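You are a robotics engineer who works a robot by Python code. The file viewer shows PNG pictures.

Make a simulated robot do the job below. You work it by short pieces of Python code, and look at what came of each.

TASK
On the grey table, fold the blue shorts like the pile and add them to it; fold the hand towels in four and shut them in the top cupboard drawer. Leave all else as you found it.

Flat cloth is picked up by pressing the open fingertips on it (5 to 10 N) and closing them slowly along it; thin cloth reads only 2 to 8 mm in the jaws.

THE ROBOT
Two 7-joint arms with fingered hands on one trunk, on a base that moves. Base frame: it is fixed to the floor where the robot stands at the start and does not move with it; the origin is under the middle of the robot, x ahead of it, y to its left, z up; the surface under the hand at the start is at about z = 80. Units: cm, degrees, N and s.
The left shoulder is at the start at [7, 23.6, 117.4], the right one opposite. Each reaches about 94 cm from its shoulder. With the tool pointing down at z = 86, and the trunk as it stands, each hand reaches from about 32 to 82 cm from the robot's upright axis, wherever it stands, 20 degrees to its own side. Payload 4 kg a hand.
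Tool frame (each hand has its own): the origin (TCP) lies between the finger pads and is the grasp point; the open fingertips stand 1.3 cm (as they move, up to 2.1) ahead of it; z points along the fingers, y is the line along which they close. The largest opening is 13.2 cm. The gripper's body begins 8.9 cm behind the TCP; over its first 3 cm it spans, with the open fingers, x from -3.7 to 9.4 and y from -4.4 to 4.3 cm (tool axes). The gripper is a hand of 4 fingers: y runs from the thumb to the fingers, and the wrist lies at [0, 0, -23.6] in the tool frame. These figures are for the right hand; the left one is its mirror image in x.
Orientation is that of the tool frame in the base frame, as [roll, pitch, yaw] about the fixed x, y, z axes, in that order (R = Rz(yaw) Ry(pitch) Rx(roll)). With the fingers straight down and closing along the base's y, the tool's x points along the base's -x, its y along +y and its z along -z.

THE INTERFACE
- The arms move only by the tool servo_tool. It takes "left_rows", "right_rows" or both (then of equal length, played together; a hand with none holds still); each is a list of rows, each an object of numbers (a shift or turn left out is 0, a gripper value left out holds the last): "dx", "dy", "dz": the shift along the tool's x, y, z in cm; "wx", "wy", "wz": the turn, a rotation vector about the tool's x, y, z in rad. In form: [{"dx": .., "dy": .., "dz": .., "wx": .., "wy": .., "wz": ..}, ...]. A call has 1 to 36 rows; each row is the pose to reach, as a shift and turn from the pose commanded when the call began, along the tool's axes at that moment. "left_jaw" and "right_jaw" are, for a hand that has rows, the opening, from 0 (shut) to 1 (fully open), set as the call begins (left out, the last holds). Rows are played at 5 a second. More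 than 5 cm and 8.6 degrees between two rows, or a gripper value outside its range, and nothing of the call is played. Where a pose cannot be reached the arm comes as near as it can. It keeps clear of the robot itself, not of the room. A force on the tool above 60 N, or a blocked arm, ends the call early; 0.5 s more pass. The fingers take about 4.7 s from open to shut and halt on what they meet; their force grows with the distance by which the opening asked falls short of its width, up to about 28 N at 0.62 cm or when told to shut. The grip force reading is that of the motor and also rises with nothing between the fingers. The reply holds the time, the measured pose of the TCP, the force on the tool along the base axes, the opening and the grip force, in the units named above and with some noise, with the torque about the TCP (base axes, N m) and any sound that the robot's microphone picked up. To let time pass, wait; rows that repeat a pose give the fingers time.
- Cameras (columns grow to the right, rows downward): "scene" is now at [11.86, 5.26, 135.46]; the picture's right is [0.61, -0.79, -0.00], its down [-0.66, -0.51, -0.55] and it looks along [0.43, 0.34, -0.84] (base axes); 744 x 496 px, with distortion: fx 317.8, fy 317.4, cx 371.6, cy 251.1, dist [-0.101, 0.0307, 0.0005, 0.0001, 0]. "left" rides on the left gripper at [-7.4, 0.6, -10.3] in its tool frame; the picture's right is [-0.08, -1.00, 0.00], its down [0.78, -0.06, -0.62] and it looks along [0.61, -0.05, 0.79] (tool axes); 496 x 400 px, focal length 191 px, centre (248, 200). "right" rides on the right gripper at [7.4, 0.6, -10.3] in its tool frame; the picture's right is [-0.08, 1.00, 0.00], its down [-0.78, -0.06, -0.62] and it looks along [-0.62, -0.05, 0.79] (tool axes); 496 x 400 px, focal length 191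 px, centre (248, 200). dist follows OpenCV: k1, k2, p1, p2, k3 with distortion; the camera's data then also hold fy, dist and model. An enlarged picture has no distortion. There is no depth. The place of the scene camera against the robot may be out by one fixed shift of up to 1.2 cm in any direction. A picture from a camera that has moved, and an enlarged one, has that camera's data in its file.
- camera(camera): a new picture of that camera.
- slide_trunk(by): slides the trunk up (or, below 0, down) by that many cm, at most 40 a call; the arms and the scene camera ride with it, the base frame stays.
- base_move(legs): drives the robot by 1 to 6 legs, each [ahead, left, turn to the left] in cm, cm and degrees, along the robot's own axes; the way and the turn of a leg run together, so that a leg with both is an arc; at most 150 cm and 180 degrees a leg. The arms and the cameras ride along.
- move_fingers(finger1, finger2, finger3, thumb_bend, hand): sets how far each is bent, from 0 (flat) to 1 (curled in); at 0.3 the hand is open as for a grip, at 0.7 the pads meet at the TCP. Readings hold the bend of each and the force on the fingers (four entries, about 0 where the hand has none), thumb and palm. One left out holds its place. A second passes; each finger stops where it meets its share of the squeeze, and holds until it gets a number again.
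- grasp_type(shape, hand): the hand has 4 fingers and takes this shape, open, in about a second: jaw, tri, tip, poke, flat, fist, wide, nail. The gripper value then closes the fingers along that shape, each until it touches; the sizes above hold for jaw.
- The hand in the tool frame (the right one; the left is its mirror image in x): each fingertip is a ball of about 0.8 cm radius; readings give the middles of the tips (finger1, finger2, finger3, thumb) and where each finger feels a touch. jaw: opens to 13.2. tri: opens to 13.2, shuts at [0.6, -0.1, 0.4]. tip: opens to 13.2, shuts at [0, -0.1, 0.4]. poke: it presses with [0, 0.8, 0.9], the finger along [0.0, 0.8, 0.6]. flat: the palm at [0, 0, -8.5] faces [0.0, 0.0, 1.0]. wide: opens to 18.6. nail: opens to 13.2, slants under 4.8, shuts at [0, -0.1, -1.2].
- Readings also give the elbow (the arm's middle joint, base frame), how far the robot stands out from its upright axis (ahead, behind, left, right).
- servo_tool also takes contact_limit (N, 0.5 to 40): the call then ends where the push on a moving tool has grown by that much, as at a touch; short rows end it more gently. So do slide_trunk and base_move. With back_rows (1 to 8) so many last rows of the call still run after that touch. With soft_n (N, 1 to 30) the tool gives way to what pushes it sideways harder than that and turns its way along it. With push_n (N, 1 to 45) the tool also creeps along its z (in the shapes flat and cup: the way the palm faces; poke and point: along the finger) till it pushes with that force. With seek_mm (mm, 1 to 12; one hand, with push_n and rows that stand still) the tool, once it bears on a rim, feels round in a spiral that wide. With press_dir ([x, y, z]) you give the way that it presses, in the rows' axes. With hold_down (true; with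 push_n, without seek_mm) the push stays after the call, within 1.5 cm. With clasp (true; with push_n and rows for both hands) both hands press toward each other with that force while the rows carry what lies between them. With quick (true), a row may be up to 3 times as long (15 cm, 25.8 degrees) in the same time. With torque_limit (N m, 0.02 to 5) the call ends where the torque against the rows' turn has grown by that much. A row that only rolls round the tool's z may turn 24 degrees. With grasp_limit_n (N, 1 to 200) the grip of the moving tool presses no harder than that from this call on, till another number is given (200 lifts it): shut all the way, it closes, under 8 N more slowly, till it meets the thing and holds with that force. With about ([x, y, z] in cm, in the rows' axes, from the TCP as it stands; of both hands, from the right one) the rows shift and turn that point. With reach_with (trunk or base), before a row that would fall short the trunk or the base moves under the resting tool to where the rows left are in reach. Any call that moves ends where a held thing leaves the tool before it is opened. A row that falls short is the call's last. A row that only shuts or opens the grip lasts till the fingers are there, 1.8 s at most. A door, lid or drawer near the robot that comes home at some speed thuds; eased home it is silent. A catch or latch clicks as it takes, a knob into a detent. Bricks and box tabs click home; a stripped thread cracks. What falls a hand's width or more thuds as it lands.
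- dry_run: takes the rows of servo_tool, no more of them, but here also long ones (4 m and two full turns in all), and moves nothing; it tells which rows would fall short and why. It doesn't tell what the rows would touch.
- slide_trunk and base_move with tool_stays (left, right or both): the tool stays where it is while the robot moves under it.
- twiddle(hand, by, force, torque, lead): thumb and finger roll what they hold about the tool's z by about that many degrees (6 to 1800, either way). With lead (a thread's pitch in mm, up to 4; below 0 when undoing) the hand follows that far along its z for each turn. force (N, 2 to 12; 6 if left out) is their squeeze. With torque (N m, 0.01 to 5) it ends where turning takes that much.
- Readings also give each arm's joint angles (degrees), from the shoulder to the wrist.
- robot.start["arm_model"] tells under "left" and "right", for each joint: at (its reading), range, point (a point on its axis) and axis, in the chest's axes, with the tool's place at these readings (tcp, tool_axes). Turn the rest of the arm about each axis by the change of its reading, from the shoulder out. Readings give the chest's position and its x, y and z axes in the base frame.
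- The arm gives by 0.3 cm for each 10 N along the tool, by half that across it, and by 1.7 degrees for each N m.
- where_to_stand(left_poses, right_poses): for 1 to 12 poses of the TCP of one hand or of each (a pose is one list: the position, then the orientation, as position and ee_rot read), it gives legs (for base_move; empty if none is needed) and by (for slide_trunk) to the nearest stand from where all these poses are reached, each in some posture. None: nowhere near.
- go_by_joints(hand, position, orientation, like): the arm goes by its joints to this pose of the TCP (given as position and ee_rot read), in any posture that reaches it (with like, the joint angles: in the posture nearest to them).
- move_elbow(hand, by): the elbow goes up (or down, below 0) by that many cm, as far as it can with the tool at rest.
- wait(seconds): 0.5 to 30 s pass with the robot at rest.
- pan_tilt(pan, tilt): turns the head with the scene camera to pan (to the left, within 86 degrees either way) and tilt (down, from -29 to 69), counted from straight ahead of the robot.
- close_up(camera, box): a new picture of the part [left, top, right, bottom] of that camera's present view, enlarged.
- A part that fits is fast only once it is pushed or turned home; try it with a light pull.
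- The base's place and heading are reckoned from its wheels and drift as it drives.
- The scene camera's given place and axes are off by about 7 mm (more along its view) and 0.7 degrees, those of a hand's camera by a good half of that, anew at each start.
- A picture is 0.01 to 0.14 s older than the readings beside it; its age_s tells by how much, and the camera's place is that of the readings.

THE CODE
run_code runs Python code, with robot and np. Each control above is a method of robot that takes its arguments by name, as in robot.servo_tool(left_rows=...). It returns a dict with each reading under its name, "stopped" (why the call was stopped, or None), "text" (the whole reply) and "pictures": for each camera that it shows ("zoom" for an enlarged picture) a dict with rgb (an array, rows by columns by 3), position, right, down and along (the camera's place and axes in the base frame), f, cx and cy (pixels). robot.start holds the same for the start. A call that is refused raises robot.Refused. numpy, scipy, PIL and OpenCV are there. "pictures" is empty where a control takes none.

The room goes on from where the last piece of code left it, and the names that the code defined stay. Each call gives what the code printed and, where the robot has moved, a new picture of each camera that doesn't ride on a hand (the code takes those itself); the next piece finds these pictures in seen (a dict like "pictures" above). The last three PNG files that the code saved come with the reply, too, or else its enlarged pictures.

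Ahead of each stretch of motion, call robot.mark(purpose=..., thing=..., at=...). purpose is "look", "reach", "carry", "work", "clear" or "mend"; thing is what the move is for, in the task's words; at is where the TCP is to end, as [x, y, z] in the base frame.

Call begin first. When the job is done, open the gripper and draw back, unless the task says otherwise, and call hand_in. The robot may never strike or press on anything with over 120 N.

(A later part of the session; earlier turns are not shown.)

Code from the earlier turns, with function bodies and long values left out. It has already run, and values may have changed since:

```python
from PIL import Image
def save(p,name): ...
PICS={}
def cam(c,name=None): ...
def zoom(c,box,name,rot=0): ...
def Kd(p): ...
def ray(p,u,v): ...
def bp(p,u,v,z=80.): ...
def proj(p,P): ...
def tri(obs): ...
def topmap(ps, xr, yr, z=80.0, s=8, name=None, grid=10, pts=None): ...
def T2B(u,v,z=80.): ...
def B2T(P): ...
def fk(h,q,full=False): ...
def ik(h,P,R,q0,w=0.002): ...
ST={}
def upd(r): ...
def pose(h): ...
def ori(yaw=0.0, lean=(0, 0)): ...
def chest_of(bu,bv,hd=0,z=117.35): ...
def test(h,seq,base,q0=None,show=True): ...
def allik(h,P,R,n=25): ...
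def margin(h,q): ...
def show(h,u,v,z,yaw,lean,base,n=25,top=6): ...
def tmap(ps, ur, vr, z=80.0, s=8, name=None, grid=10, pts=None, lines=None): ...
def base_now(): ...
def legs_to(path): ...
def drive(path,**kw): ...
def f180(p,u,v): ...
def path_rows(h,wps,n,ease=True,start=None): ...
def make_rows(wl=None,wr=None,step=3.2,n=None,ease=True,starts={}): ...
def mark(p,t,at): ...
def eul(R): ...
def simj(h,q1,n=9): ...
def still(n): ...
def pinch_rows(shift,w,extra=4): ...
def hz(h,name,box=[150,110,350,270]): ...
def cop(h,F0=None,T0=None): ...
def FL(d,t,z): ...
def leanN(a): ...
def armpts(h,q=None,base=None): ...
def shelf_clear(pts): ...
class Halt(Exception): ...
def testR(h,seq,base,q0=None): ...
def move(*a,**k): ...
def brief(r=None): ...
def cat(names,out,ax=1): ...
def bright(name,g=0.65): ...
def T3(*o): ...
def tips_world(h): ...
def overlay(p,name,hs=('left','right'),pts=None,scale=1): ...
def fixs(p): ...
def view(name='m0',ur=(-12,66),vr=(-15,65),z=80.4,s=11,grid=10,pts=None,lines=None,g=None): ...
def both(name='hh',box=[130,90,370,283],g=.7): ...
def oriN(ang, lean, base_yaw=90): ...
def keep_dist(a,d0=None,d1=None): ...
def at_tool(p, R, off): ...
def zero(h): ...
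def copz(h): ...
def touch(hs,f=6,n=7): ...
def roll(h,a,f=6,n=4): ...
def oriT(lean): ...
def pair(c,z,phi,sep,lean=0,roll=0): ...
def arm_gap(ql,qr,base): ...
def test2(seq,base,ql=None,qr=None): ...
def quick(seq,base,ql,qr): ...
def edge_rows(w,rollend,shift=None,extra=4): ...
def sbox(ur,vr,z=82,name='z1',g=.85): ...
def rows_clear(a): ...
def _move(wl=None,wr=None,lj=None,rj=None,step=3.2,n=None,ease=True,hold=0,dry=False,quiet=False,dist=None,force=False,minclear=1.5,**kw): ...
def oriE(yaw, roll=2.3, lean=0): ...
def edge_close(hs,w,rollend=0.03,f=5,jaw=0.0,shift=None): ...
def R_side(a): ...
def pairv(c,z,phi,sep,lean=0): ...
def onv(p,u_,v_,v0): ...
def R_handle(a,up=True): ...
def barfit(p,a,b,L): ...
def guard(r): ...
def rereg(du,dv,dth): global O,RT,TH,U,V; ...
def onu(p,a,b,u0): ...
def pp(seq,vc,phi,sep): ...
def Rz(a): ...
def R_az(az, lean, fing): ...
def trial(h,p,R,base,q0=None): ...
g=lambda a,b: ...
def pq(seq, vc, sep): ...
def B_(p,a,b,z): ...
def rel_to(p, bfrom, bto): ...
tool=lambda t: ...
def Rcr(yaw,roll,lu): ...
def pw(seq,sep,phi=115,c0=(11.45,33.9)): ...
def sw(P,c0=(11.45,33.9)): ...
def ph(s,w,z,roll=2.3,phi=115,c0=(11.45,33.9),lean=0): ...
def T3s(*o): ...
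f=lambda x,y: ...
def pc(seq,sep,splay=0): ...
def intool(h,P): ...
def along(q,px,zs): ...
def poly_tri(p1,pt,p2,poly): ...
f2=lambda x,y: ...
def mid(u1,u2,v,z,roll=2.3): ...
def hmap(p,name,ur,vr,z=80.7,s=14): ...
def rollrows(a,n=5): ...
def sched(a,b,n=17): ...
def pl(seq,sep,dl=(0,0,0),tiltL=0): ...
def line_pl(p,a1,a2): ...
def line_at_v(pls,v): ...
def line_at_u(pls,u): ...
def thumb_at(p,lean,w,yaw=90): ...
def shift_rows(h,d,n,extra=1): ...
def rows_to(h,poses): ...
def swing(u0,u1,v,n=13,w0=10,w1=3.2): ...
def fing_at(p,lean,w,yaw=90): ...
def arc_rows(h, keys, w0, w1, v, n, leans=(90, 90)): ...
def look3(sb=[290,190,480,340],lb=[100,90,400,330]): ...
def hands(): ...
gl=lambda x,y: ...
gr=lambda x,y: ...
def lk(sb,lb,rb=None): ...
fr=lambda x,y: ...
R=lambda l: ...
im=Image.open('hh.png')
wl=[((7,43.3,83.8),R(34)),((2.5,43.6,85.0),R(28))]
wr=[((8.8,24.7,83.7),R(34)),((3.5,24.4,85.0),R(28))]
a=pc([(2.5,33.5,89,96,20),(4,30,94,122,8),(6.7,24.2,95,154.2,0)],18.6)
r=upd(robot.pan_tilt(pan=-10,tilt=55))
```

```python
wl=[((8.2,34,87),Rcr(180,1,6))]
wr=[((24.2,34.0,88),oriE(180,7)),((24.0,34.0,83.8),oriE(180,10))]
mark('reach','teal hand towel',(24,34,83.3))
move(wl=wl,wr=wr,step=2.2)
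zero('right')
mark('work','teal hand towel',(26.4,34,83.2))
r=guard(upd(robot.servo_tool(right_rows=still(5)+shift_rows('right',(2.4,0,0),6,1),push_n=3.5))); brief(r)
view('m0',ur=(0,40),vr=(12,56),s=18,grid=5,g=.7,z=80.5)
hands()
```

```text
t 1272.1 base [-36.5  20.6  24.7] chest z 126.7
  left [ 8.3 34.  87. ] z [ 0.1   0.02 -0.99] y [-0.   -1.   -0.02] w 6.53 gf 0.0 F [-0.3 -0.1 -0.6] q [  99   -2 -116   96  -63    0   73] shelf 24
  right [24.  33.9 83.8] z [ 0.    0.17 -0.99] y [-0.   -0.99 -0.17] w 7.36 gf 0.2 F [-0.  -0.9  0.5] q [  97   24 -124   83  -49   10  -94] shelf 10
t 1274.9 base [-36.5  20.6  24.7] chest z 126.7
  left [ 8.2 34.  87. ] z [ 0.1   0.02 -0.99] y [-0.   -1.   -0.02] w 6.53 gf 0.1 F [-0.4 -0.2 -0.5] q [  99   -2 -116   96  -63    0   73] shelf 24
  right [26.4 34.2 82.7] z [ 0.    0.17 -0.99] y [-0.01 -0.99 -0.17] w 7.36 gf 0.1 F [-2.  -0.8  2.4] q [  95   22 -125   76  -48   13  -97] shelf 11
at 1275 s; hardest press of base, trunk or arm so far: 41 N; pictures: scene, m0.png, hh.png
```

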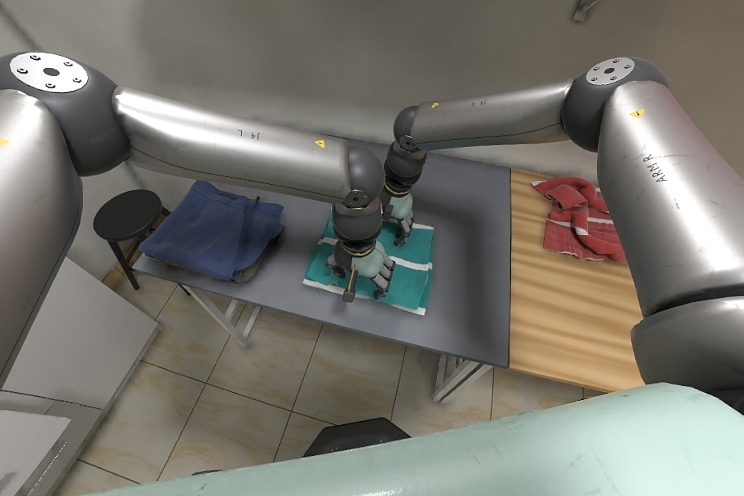

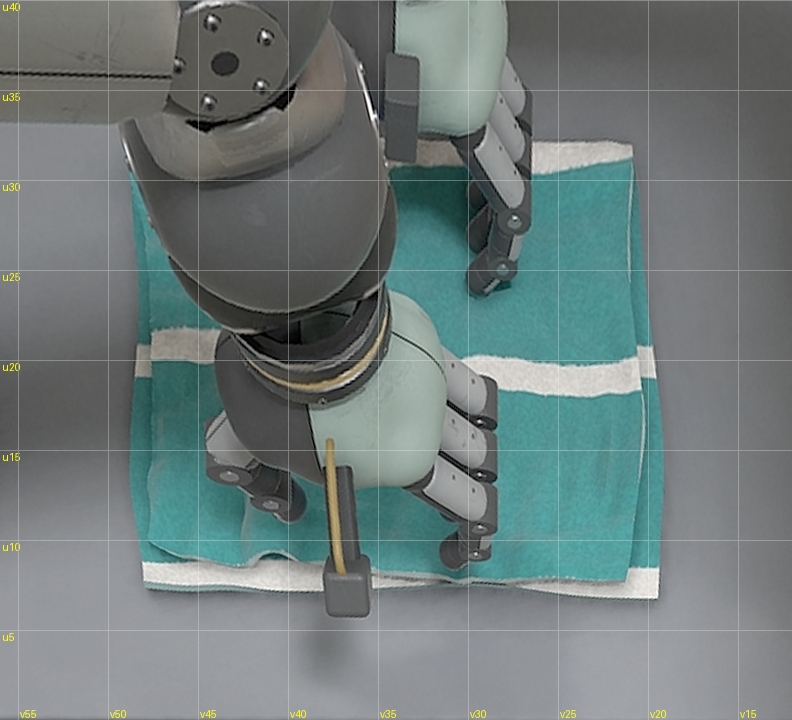

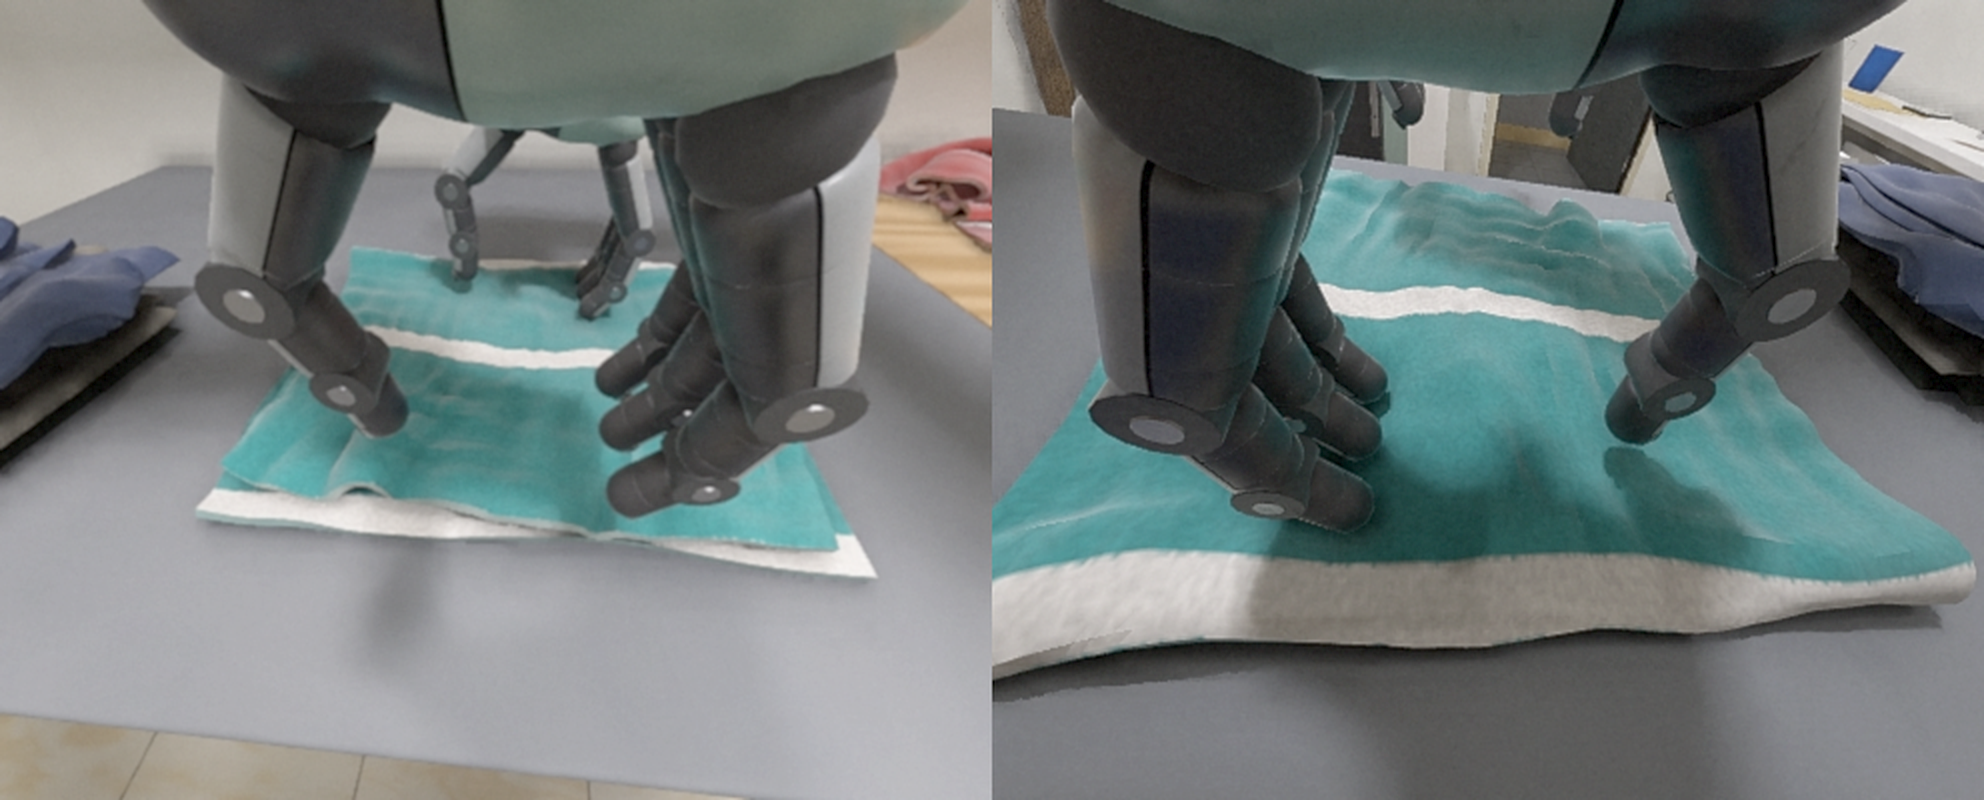

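```python
mark('work','teal hand towel',(28.3,34.2,82.7))
r=guard(upd(robot.servo_tool(right_rows=still(1)+shift_rows('right',(1.9,0,0),5,1),push_n=3.5))); brief(r)
view('m0',ur=(0,40),vr=(12,56),s=18,grid=5,g=.7,z=80.5)
hands()
```

```text
t 1276.6 base [-36.5  20.6  24.7] chest z 126.7
  left [ 8.2 34.  87. ] z [ 0.1   0.02 -0.99] y [-0.   -1.   -0.02] w 6.53 gf 0.1 F [-0.3 -0.1 -0.4] q [  99   -2 -116   96  -63    0   73] shelf 24
  right [28.2 34.2 82.7] z [ 0.    0.17 -0.99] y [-0.01 -0.99 -0.17] w 7.46 gf 0.0 F [-2.7 -0.9  3.6] q [  94   21 -126   71  -48   16  -99] shelf 11
at 1277 s; hardest press of base, trunk or arm so far: 41 N; pictures: scene, m0.png, hh.png
```

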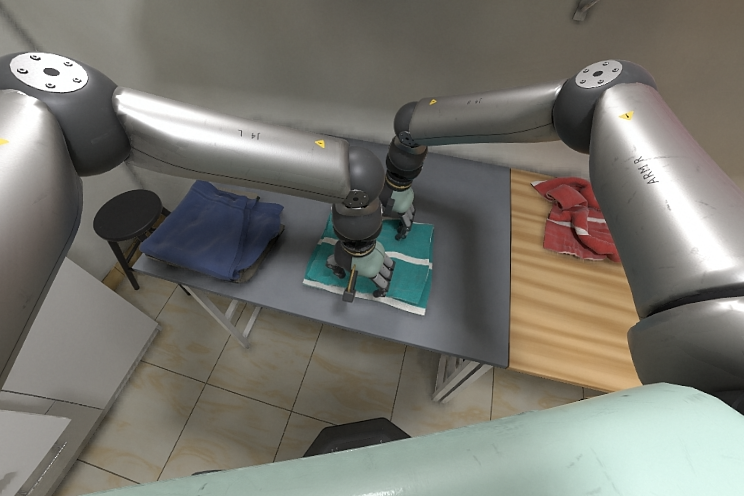

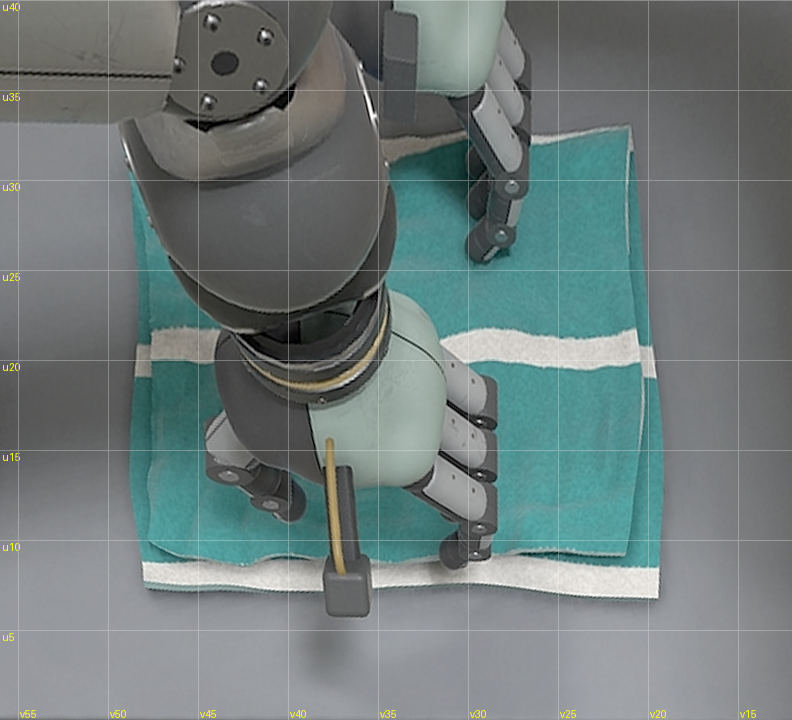

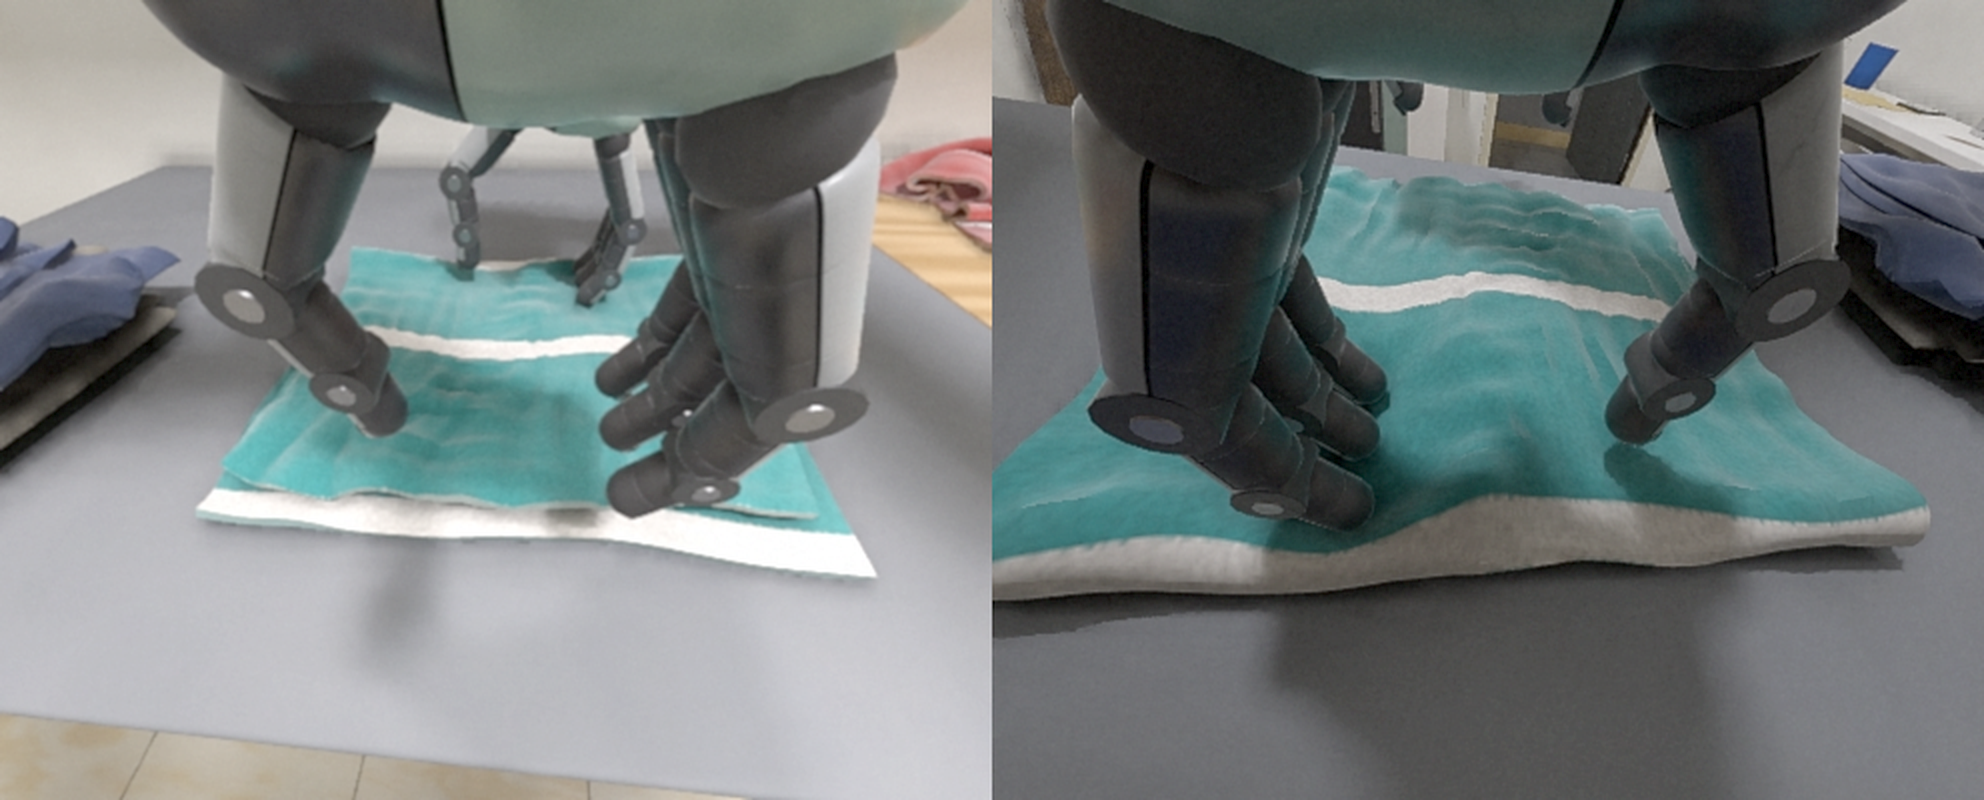

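```python
p=cam('left'); PICS['cl']=p
z=robot.close_up(camera='left',box=[60,95,310,215])['pictures']['zoom']
tmap([p,z],(3,16),(17,51),z=80.55,s=36,name='m1',grid=1); bright('m1',1.0)
```

```text
at 1277 s; hardest press of base, trunk or arm so far: 41 N; pictures: m1.png
```

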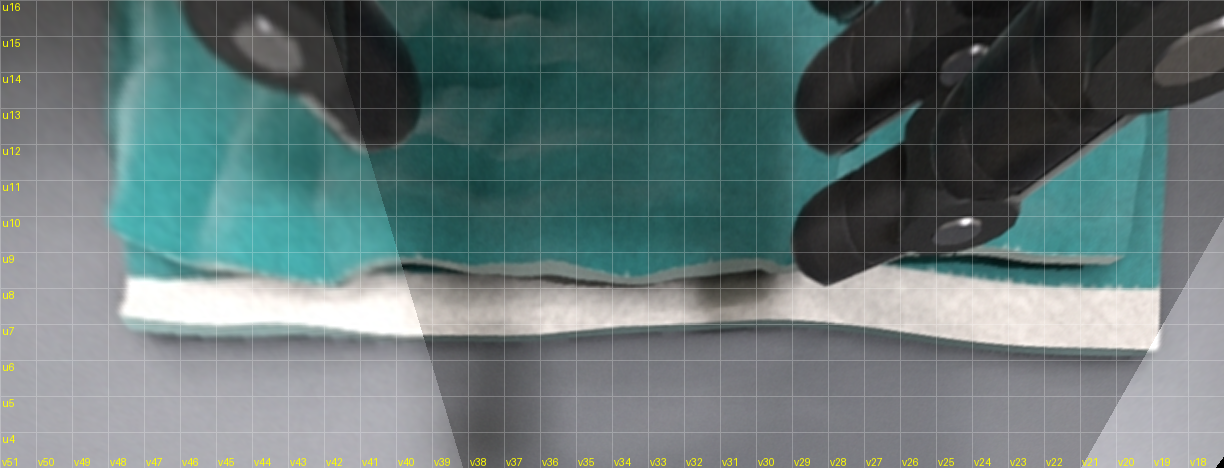

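```python
rows=[dict(wx=-0.19*min(1,(i+1)/4),dx=0.8*float(np.clip((i-4)/4,0,1))) for i in range(10)]
mark('work','teal hand towel',(29,34.2,82.2))
r=guard(upd(robot.servo_tool(right_rows=rows,push_n=4.5,about=[0,4.5,1.3]))); brief(r); print(copz('right'))
mark('reach','teal hand towel',(7.9,33.7,82.6))
move(wl=[((7.8,33.7,83.0),Rcr(180,0,6))],step=1.5)
def strip(name='m1',ur=(3,16),vr=(24,44)):
    p=cam('left'); PICS['cl']=p
    z=robot.close_up(camera='left',box=[130,110,350,290])['pictures']['zoom']
    tmap([p,z],ur,vr,z=80.55,s=48,name=name,grid=1); bright(name,1.0)
strip(); hands()
```

```text
t 1279.1 base [-36.5  20.6  24.7] chest z 126.7
  left [ 8.2 34.  87.1] z [ 0.1   0.02 -0.99] y [-0.   -1.   -0.02] w 6.53 gf 0.1 F [-0.5 -0.2 -0.5] q [  99   -2 -116   96  -63    0   73] shelf 24
  right [29.  34.6 81.8] z [ 0.   -0.02 -1.  ] y [ 0.   -1.    0.02] w 7.33 gf 0.1 F [-3.  -1.8  4.4] q [  93    8 -131   57  -56   23 -101] shelf 12
(array([-3. ,  1. , -3.9]), array([-4., -1.,  1.]), np.float64(0.6), np.float64(0.6))
t 1281.3 base [-36.5  20.6  24.7] chest z 126.5
  left [ 7.9 33.6 82.9] z [ 0.1  -0.01 -0.99] y [ 0.01 -1.    0.01] w 6.53 gf 0.1 F [-0.6 -0.1 -0.7] q [  95   -2 -119   94  -58   -3   72] shelf 27
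  right [29.  34.6 81.8] z [ 0.   -0.02 -1.  ] y [ 0.   -1.    0.02] w 7.46 gf 0.1 F [-3.5 -1.9  5.2] q [  93    8 -131   57  -56   23 -101] shelf 12
at 1281 s; hardest press of base, trunk or arm so far: 41 N; pictures: scene, m1.png, hh.png
```

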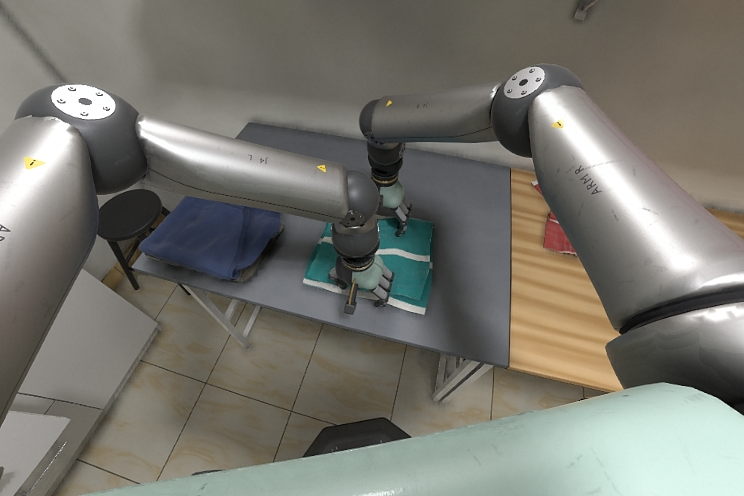

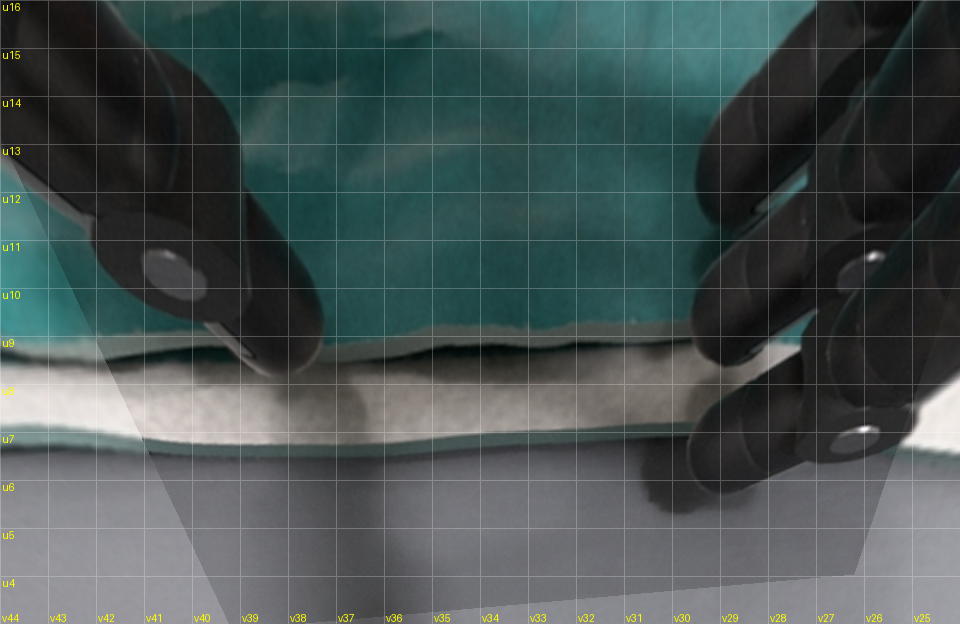

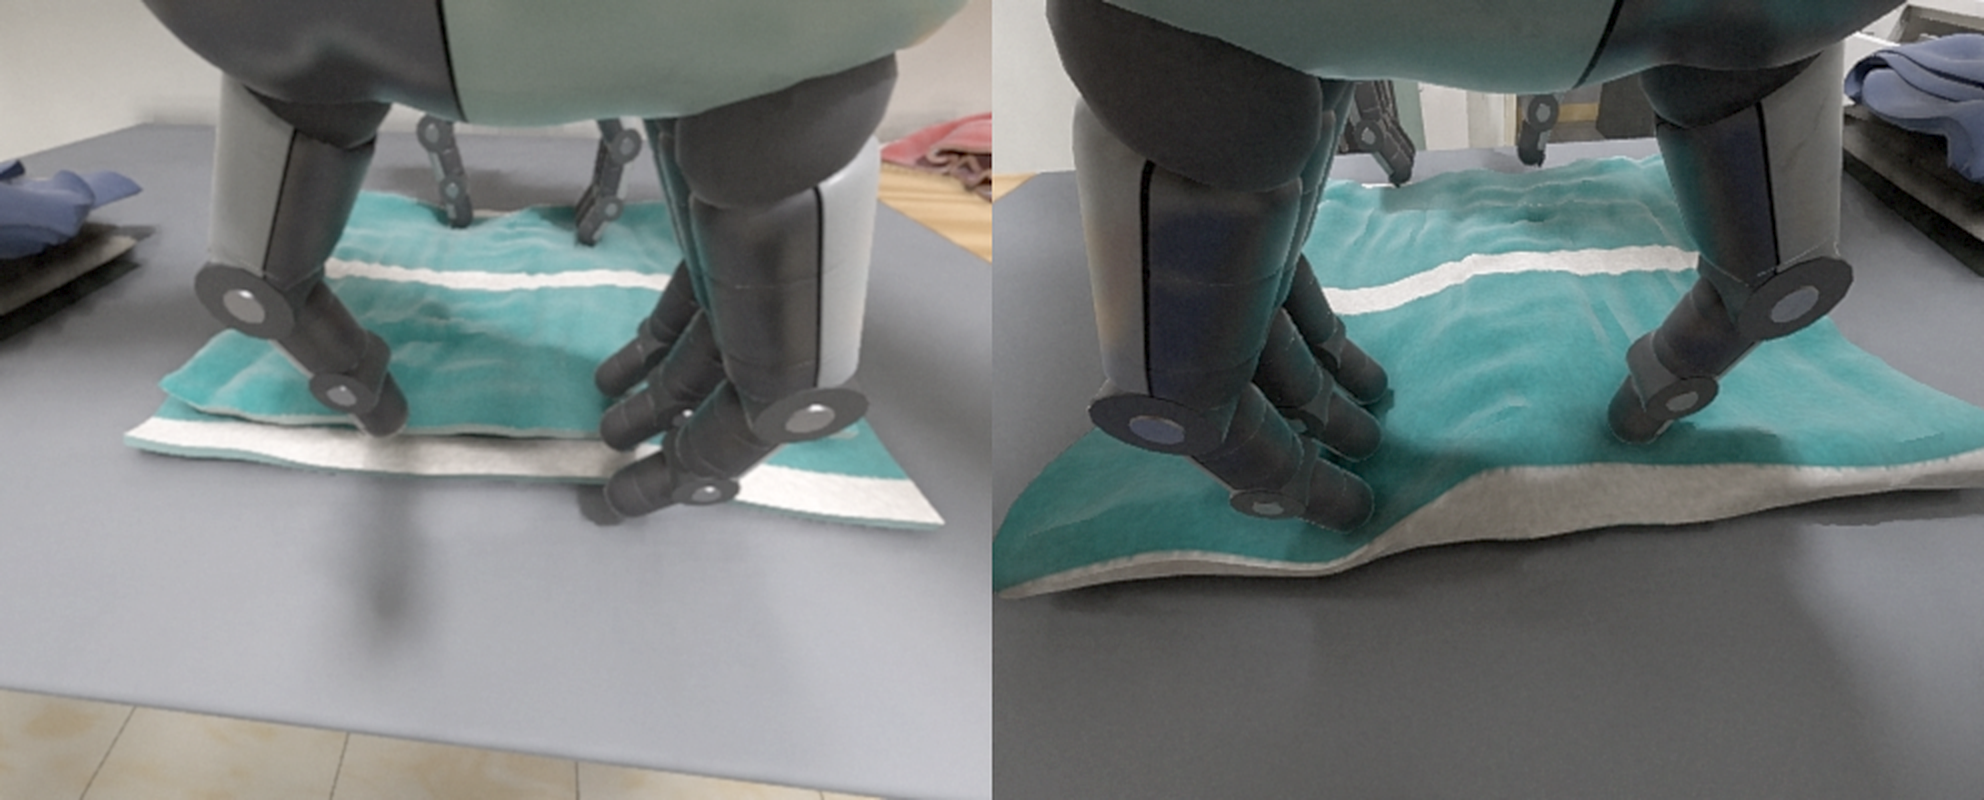

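```python
move(wl=[((7.8,33.6,82.2),Rcr(183,0,6))],step=0.6,quiet=True)
touch(['left'],5,6)
strip(); both('hh',box=[120,100,380,310])
```

```text
t 1284.1 base [-36.5  20.6  24.7] chest z 126.5
  left [ 7.8 33.6 81.8] z [ 0.11 -0.   -0.99] y [ 0.05 -1.    0.01] w 6.53 gf 0.1 F [-2.1 -0.5  3.9] q [  93   -3 -119   93  -58   -4   74] shelf 27
  right [29.  34.6 81.8] z [ 0.   -0.02 -1.  ] y [ 0.   -1.    0.02] w 7.42 gf 0.0 F [-2.8 -1.6  4.9] q [  93    8 -131   57  -56   23 -101] shelf 12
   | left_touch: [[-2.76, 4.24, 1.39], -, -, -]
left cop (array([-1.1,  0.2, -4.6]), array([-7., -1.,  0.]), np.float64(0.1), np.float64(1.5)) [[-2.36, 4.13, 0.56], [0.0, 4.0, 0.52], [2.27, 4.03, 0.49], [-0.11, -4.14, 0.25]]
at 1284 s; hardest press of base, trunk or arm so far: 41 N; pictures: scene, m1.png, hh.png
```

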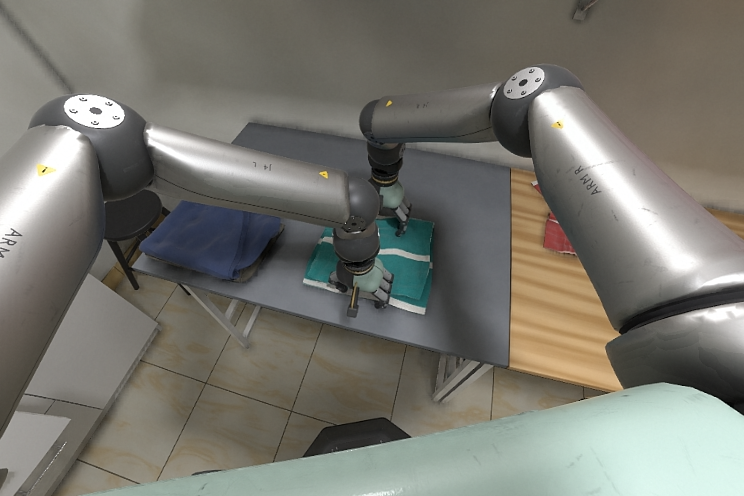

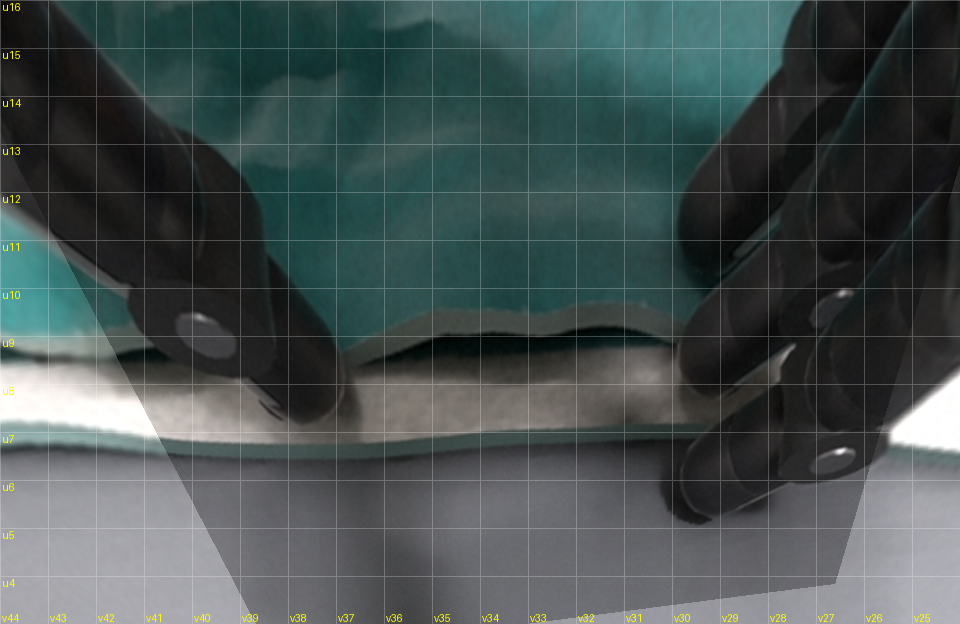

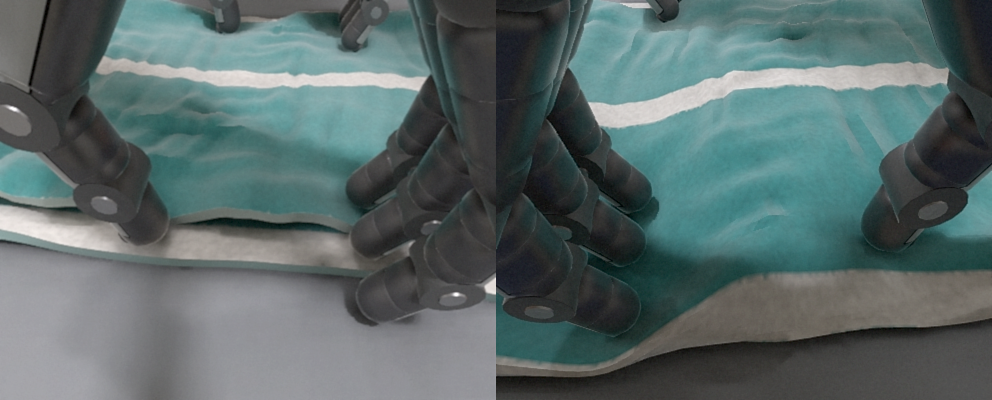

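```python
mark('work','teal hand towel',(18.4,34,82))
r=guard(upd(robot.servo_tool(left_rows=rollrows(-0.022,19),right_rows=rollrows(-0.004,19),left_jaw=0.0,right_jaw=0.0,push_n=5))); brief(r)
print(ST['left_fingertips'],ST['right_fingertips'])
hands()
```

```text
t 1288.6 base [-36.5  20.6  24.7] chest z 126.4
  left [ 7.9 33.6 81.7] z [ 0.11 -0.02 -0.99] y [ 0.04 -1.    0.02] w 1.29 gf 28.0 F [ 1.7 -0.3  0.6] q [  93   -2 -119   94  -58   -5   73] shelf 27
  right [29.1 34.4 82. ] z [-0.   -0.02 -1.  ] y [-0.   -1.    0.02] w 1.02 gf 19.9 F [-2.3 -4.3  6.5] q [  93    8 -131   57  -57   23 -101] shelf 12
[[-2.21, -1.33, -0.18], [-0.01, -0.52, 0.21], [2.27, -0.52, 0.14], [-0.04, -2.47, 0.07]] [[2.27, 0.75, 0.72], [-0.06, 0.35, 0.63], [-2.35, 0.26, 0.62], [0.0, -2.73, 0.39]]
at 1289 s; hardest press of base, trunk or arm so far: 41 N; pictures: scene, hh.png
```

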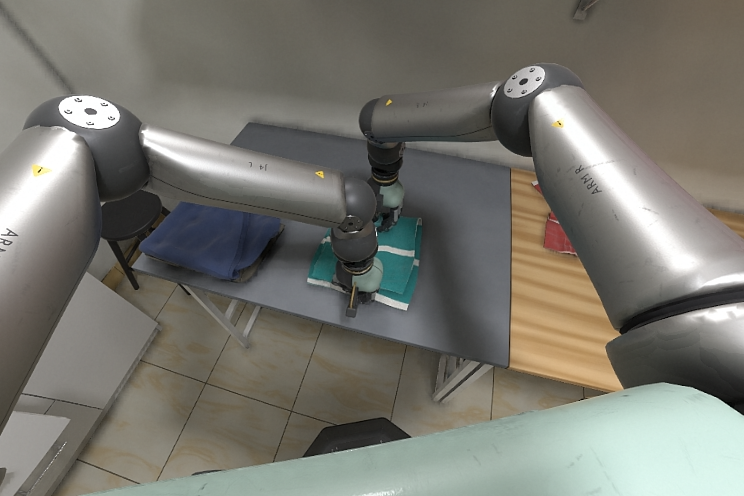

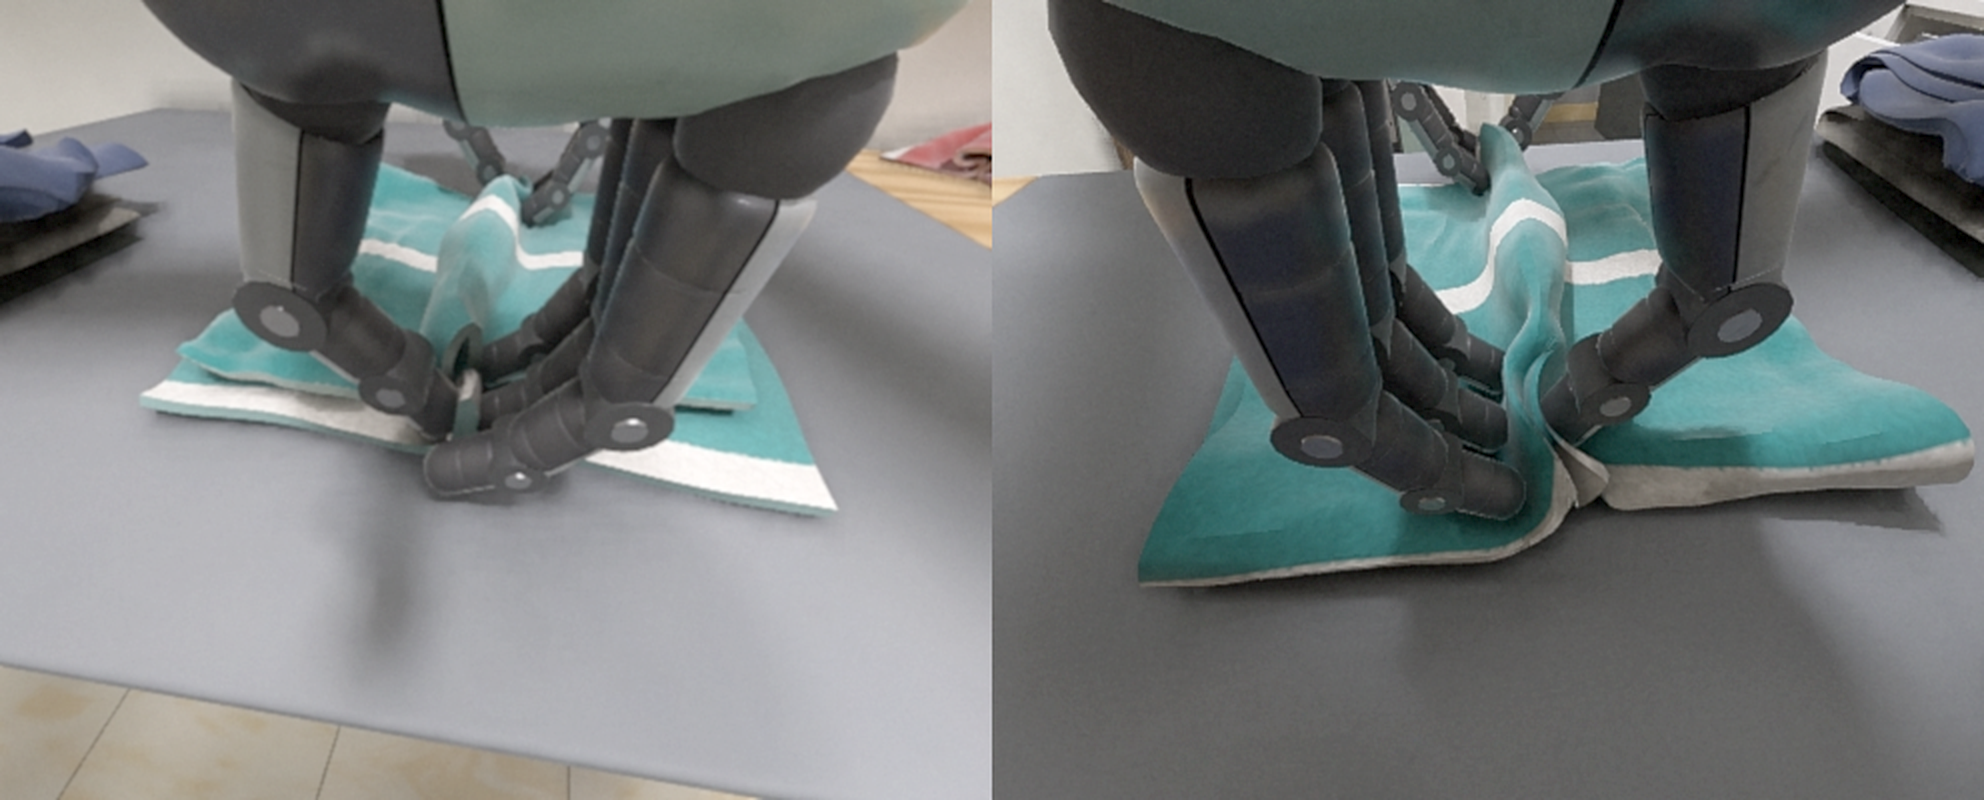

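```python
mark('work','teal hand towel',(18.4,34,86))
move(wl=[((8.2,33.7,86),Rcr(182,0,6))],wr=[((28.7,34.3,86.2),oriE(180,-1))],step=1.0)
print(ST['left_fingertips'],ST['right_fingertips'])
hands()
```

```text
t 1290.9 base [-36.5  20.6  24.7] chest z 126.7
  left [ 8.2 33.7 85.9] z [ 0.1 -0.  -1. ] y [ 0.04 -1.    0.01] w 0.99 gf 27.7 F [ 0.2 -0.5 -0.7] q [  97   -1 -116   96  -62   -1   74] shelf 25
  right [28.7 34.4 86. ] z [ 0.   -0.02 -1.  ] y [ 0.   -1.    0.02] w 0.89 gf 28.4 F [-0.5 -0.9  0. ] q [  96   12 -126   62  -62   21 -102] shelf 9
[[-2.29, -1.48, -0.15], [-0.04, -0.38, 0.3], [2.29, -0.89, 0.09], [-0.07, -2.18, 0.11]] [[2.39, 0.04, 0.3], [-0.06, 0.35, 0.63], [-2.29, -0.38, 0.32], [-0.03, -2.19, 0.23]]
at 1291 s; hardest press of base, trunk or arm so far: 41 N; pictures: scene, hh.png
```

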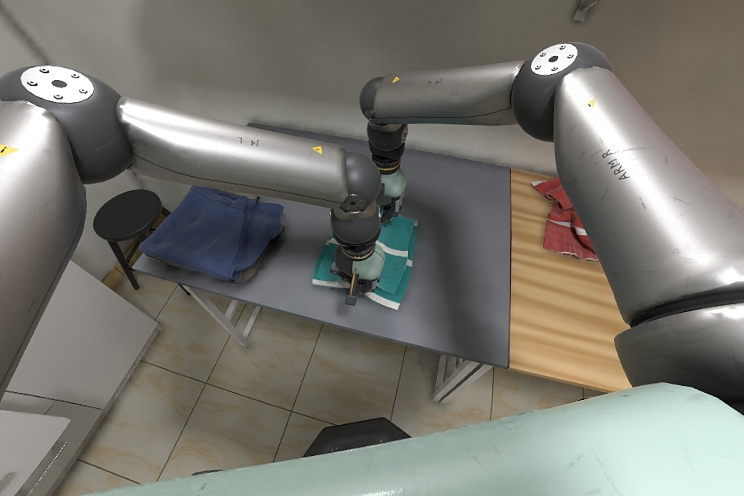

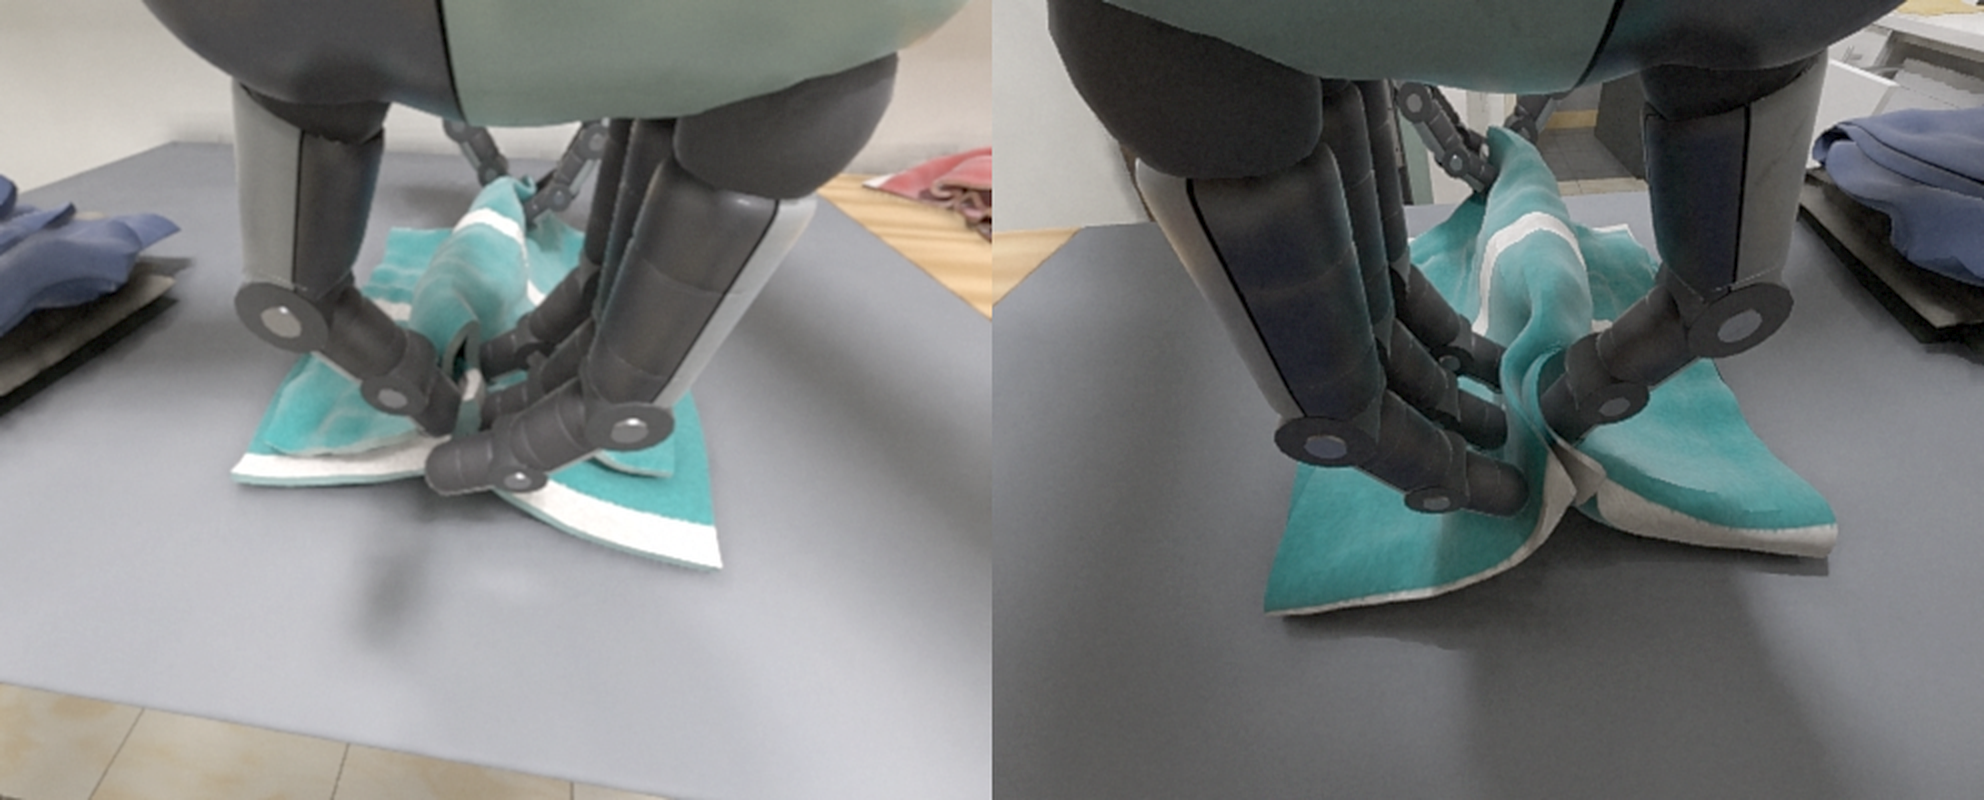

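```python
a=pl([(17.8,34,92,179,0),(15.5,34,98,171,0),(12.5,34,100,143,0),(10,34,100.5,115,0)],20.2,tiltL=5)
move(**a,step=2.6,dry=True)
mark('work','teal hand towel',(10,34,100.5))
move(**a,step=2.6)
q=fixs(zoom('scene',[250,150,480,330],'z1')); PICS['z1']=q; bright('z1',.7)
hands()
```

```text
dry 19 shelf 3.6 ['every row is in reach']
t 1295.2 base [-36.5  20.6  24.7] chest z 126.7
  left [  5.8  43.  100.5] z [ 0.04 -0.08 -1.  ] y [-0.91 -0.41 -0.  ] w 0.89 gf 27.9 F [ 1.3 -5.3 -1.1] q [ 118   17 -115  109  -61   19    1] shelf 24
  right [ 14.2  24.9 100.5] z [-0.  0. -1.] y [-0.9  -0.43 -0.  ] w 0.73 gf 27.8 F [-1.6  4.1  0.3] q [ 118   36 -116  116  -72   16  -14] shelf 12
at 1296 s; hardest press of base, trunk or arm so far: 41 N; pictures: scene, z1.png, hh.png
```

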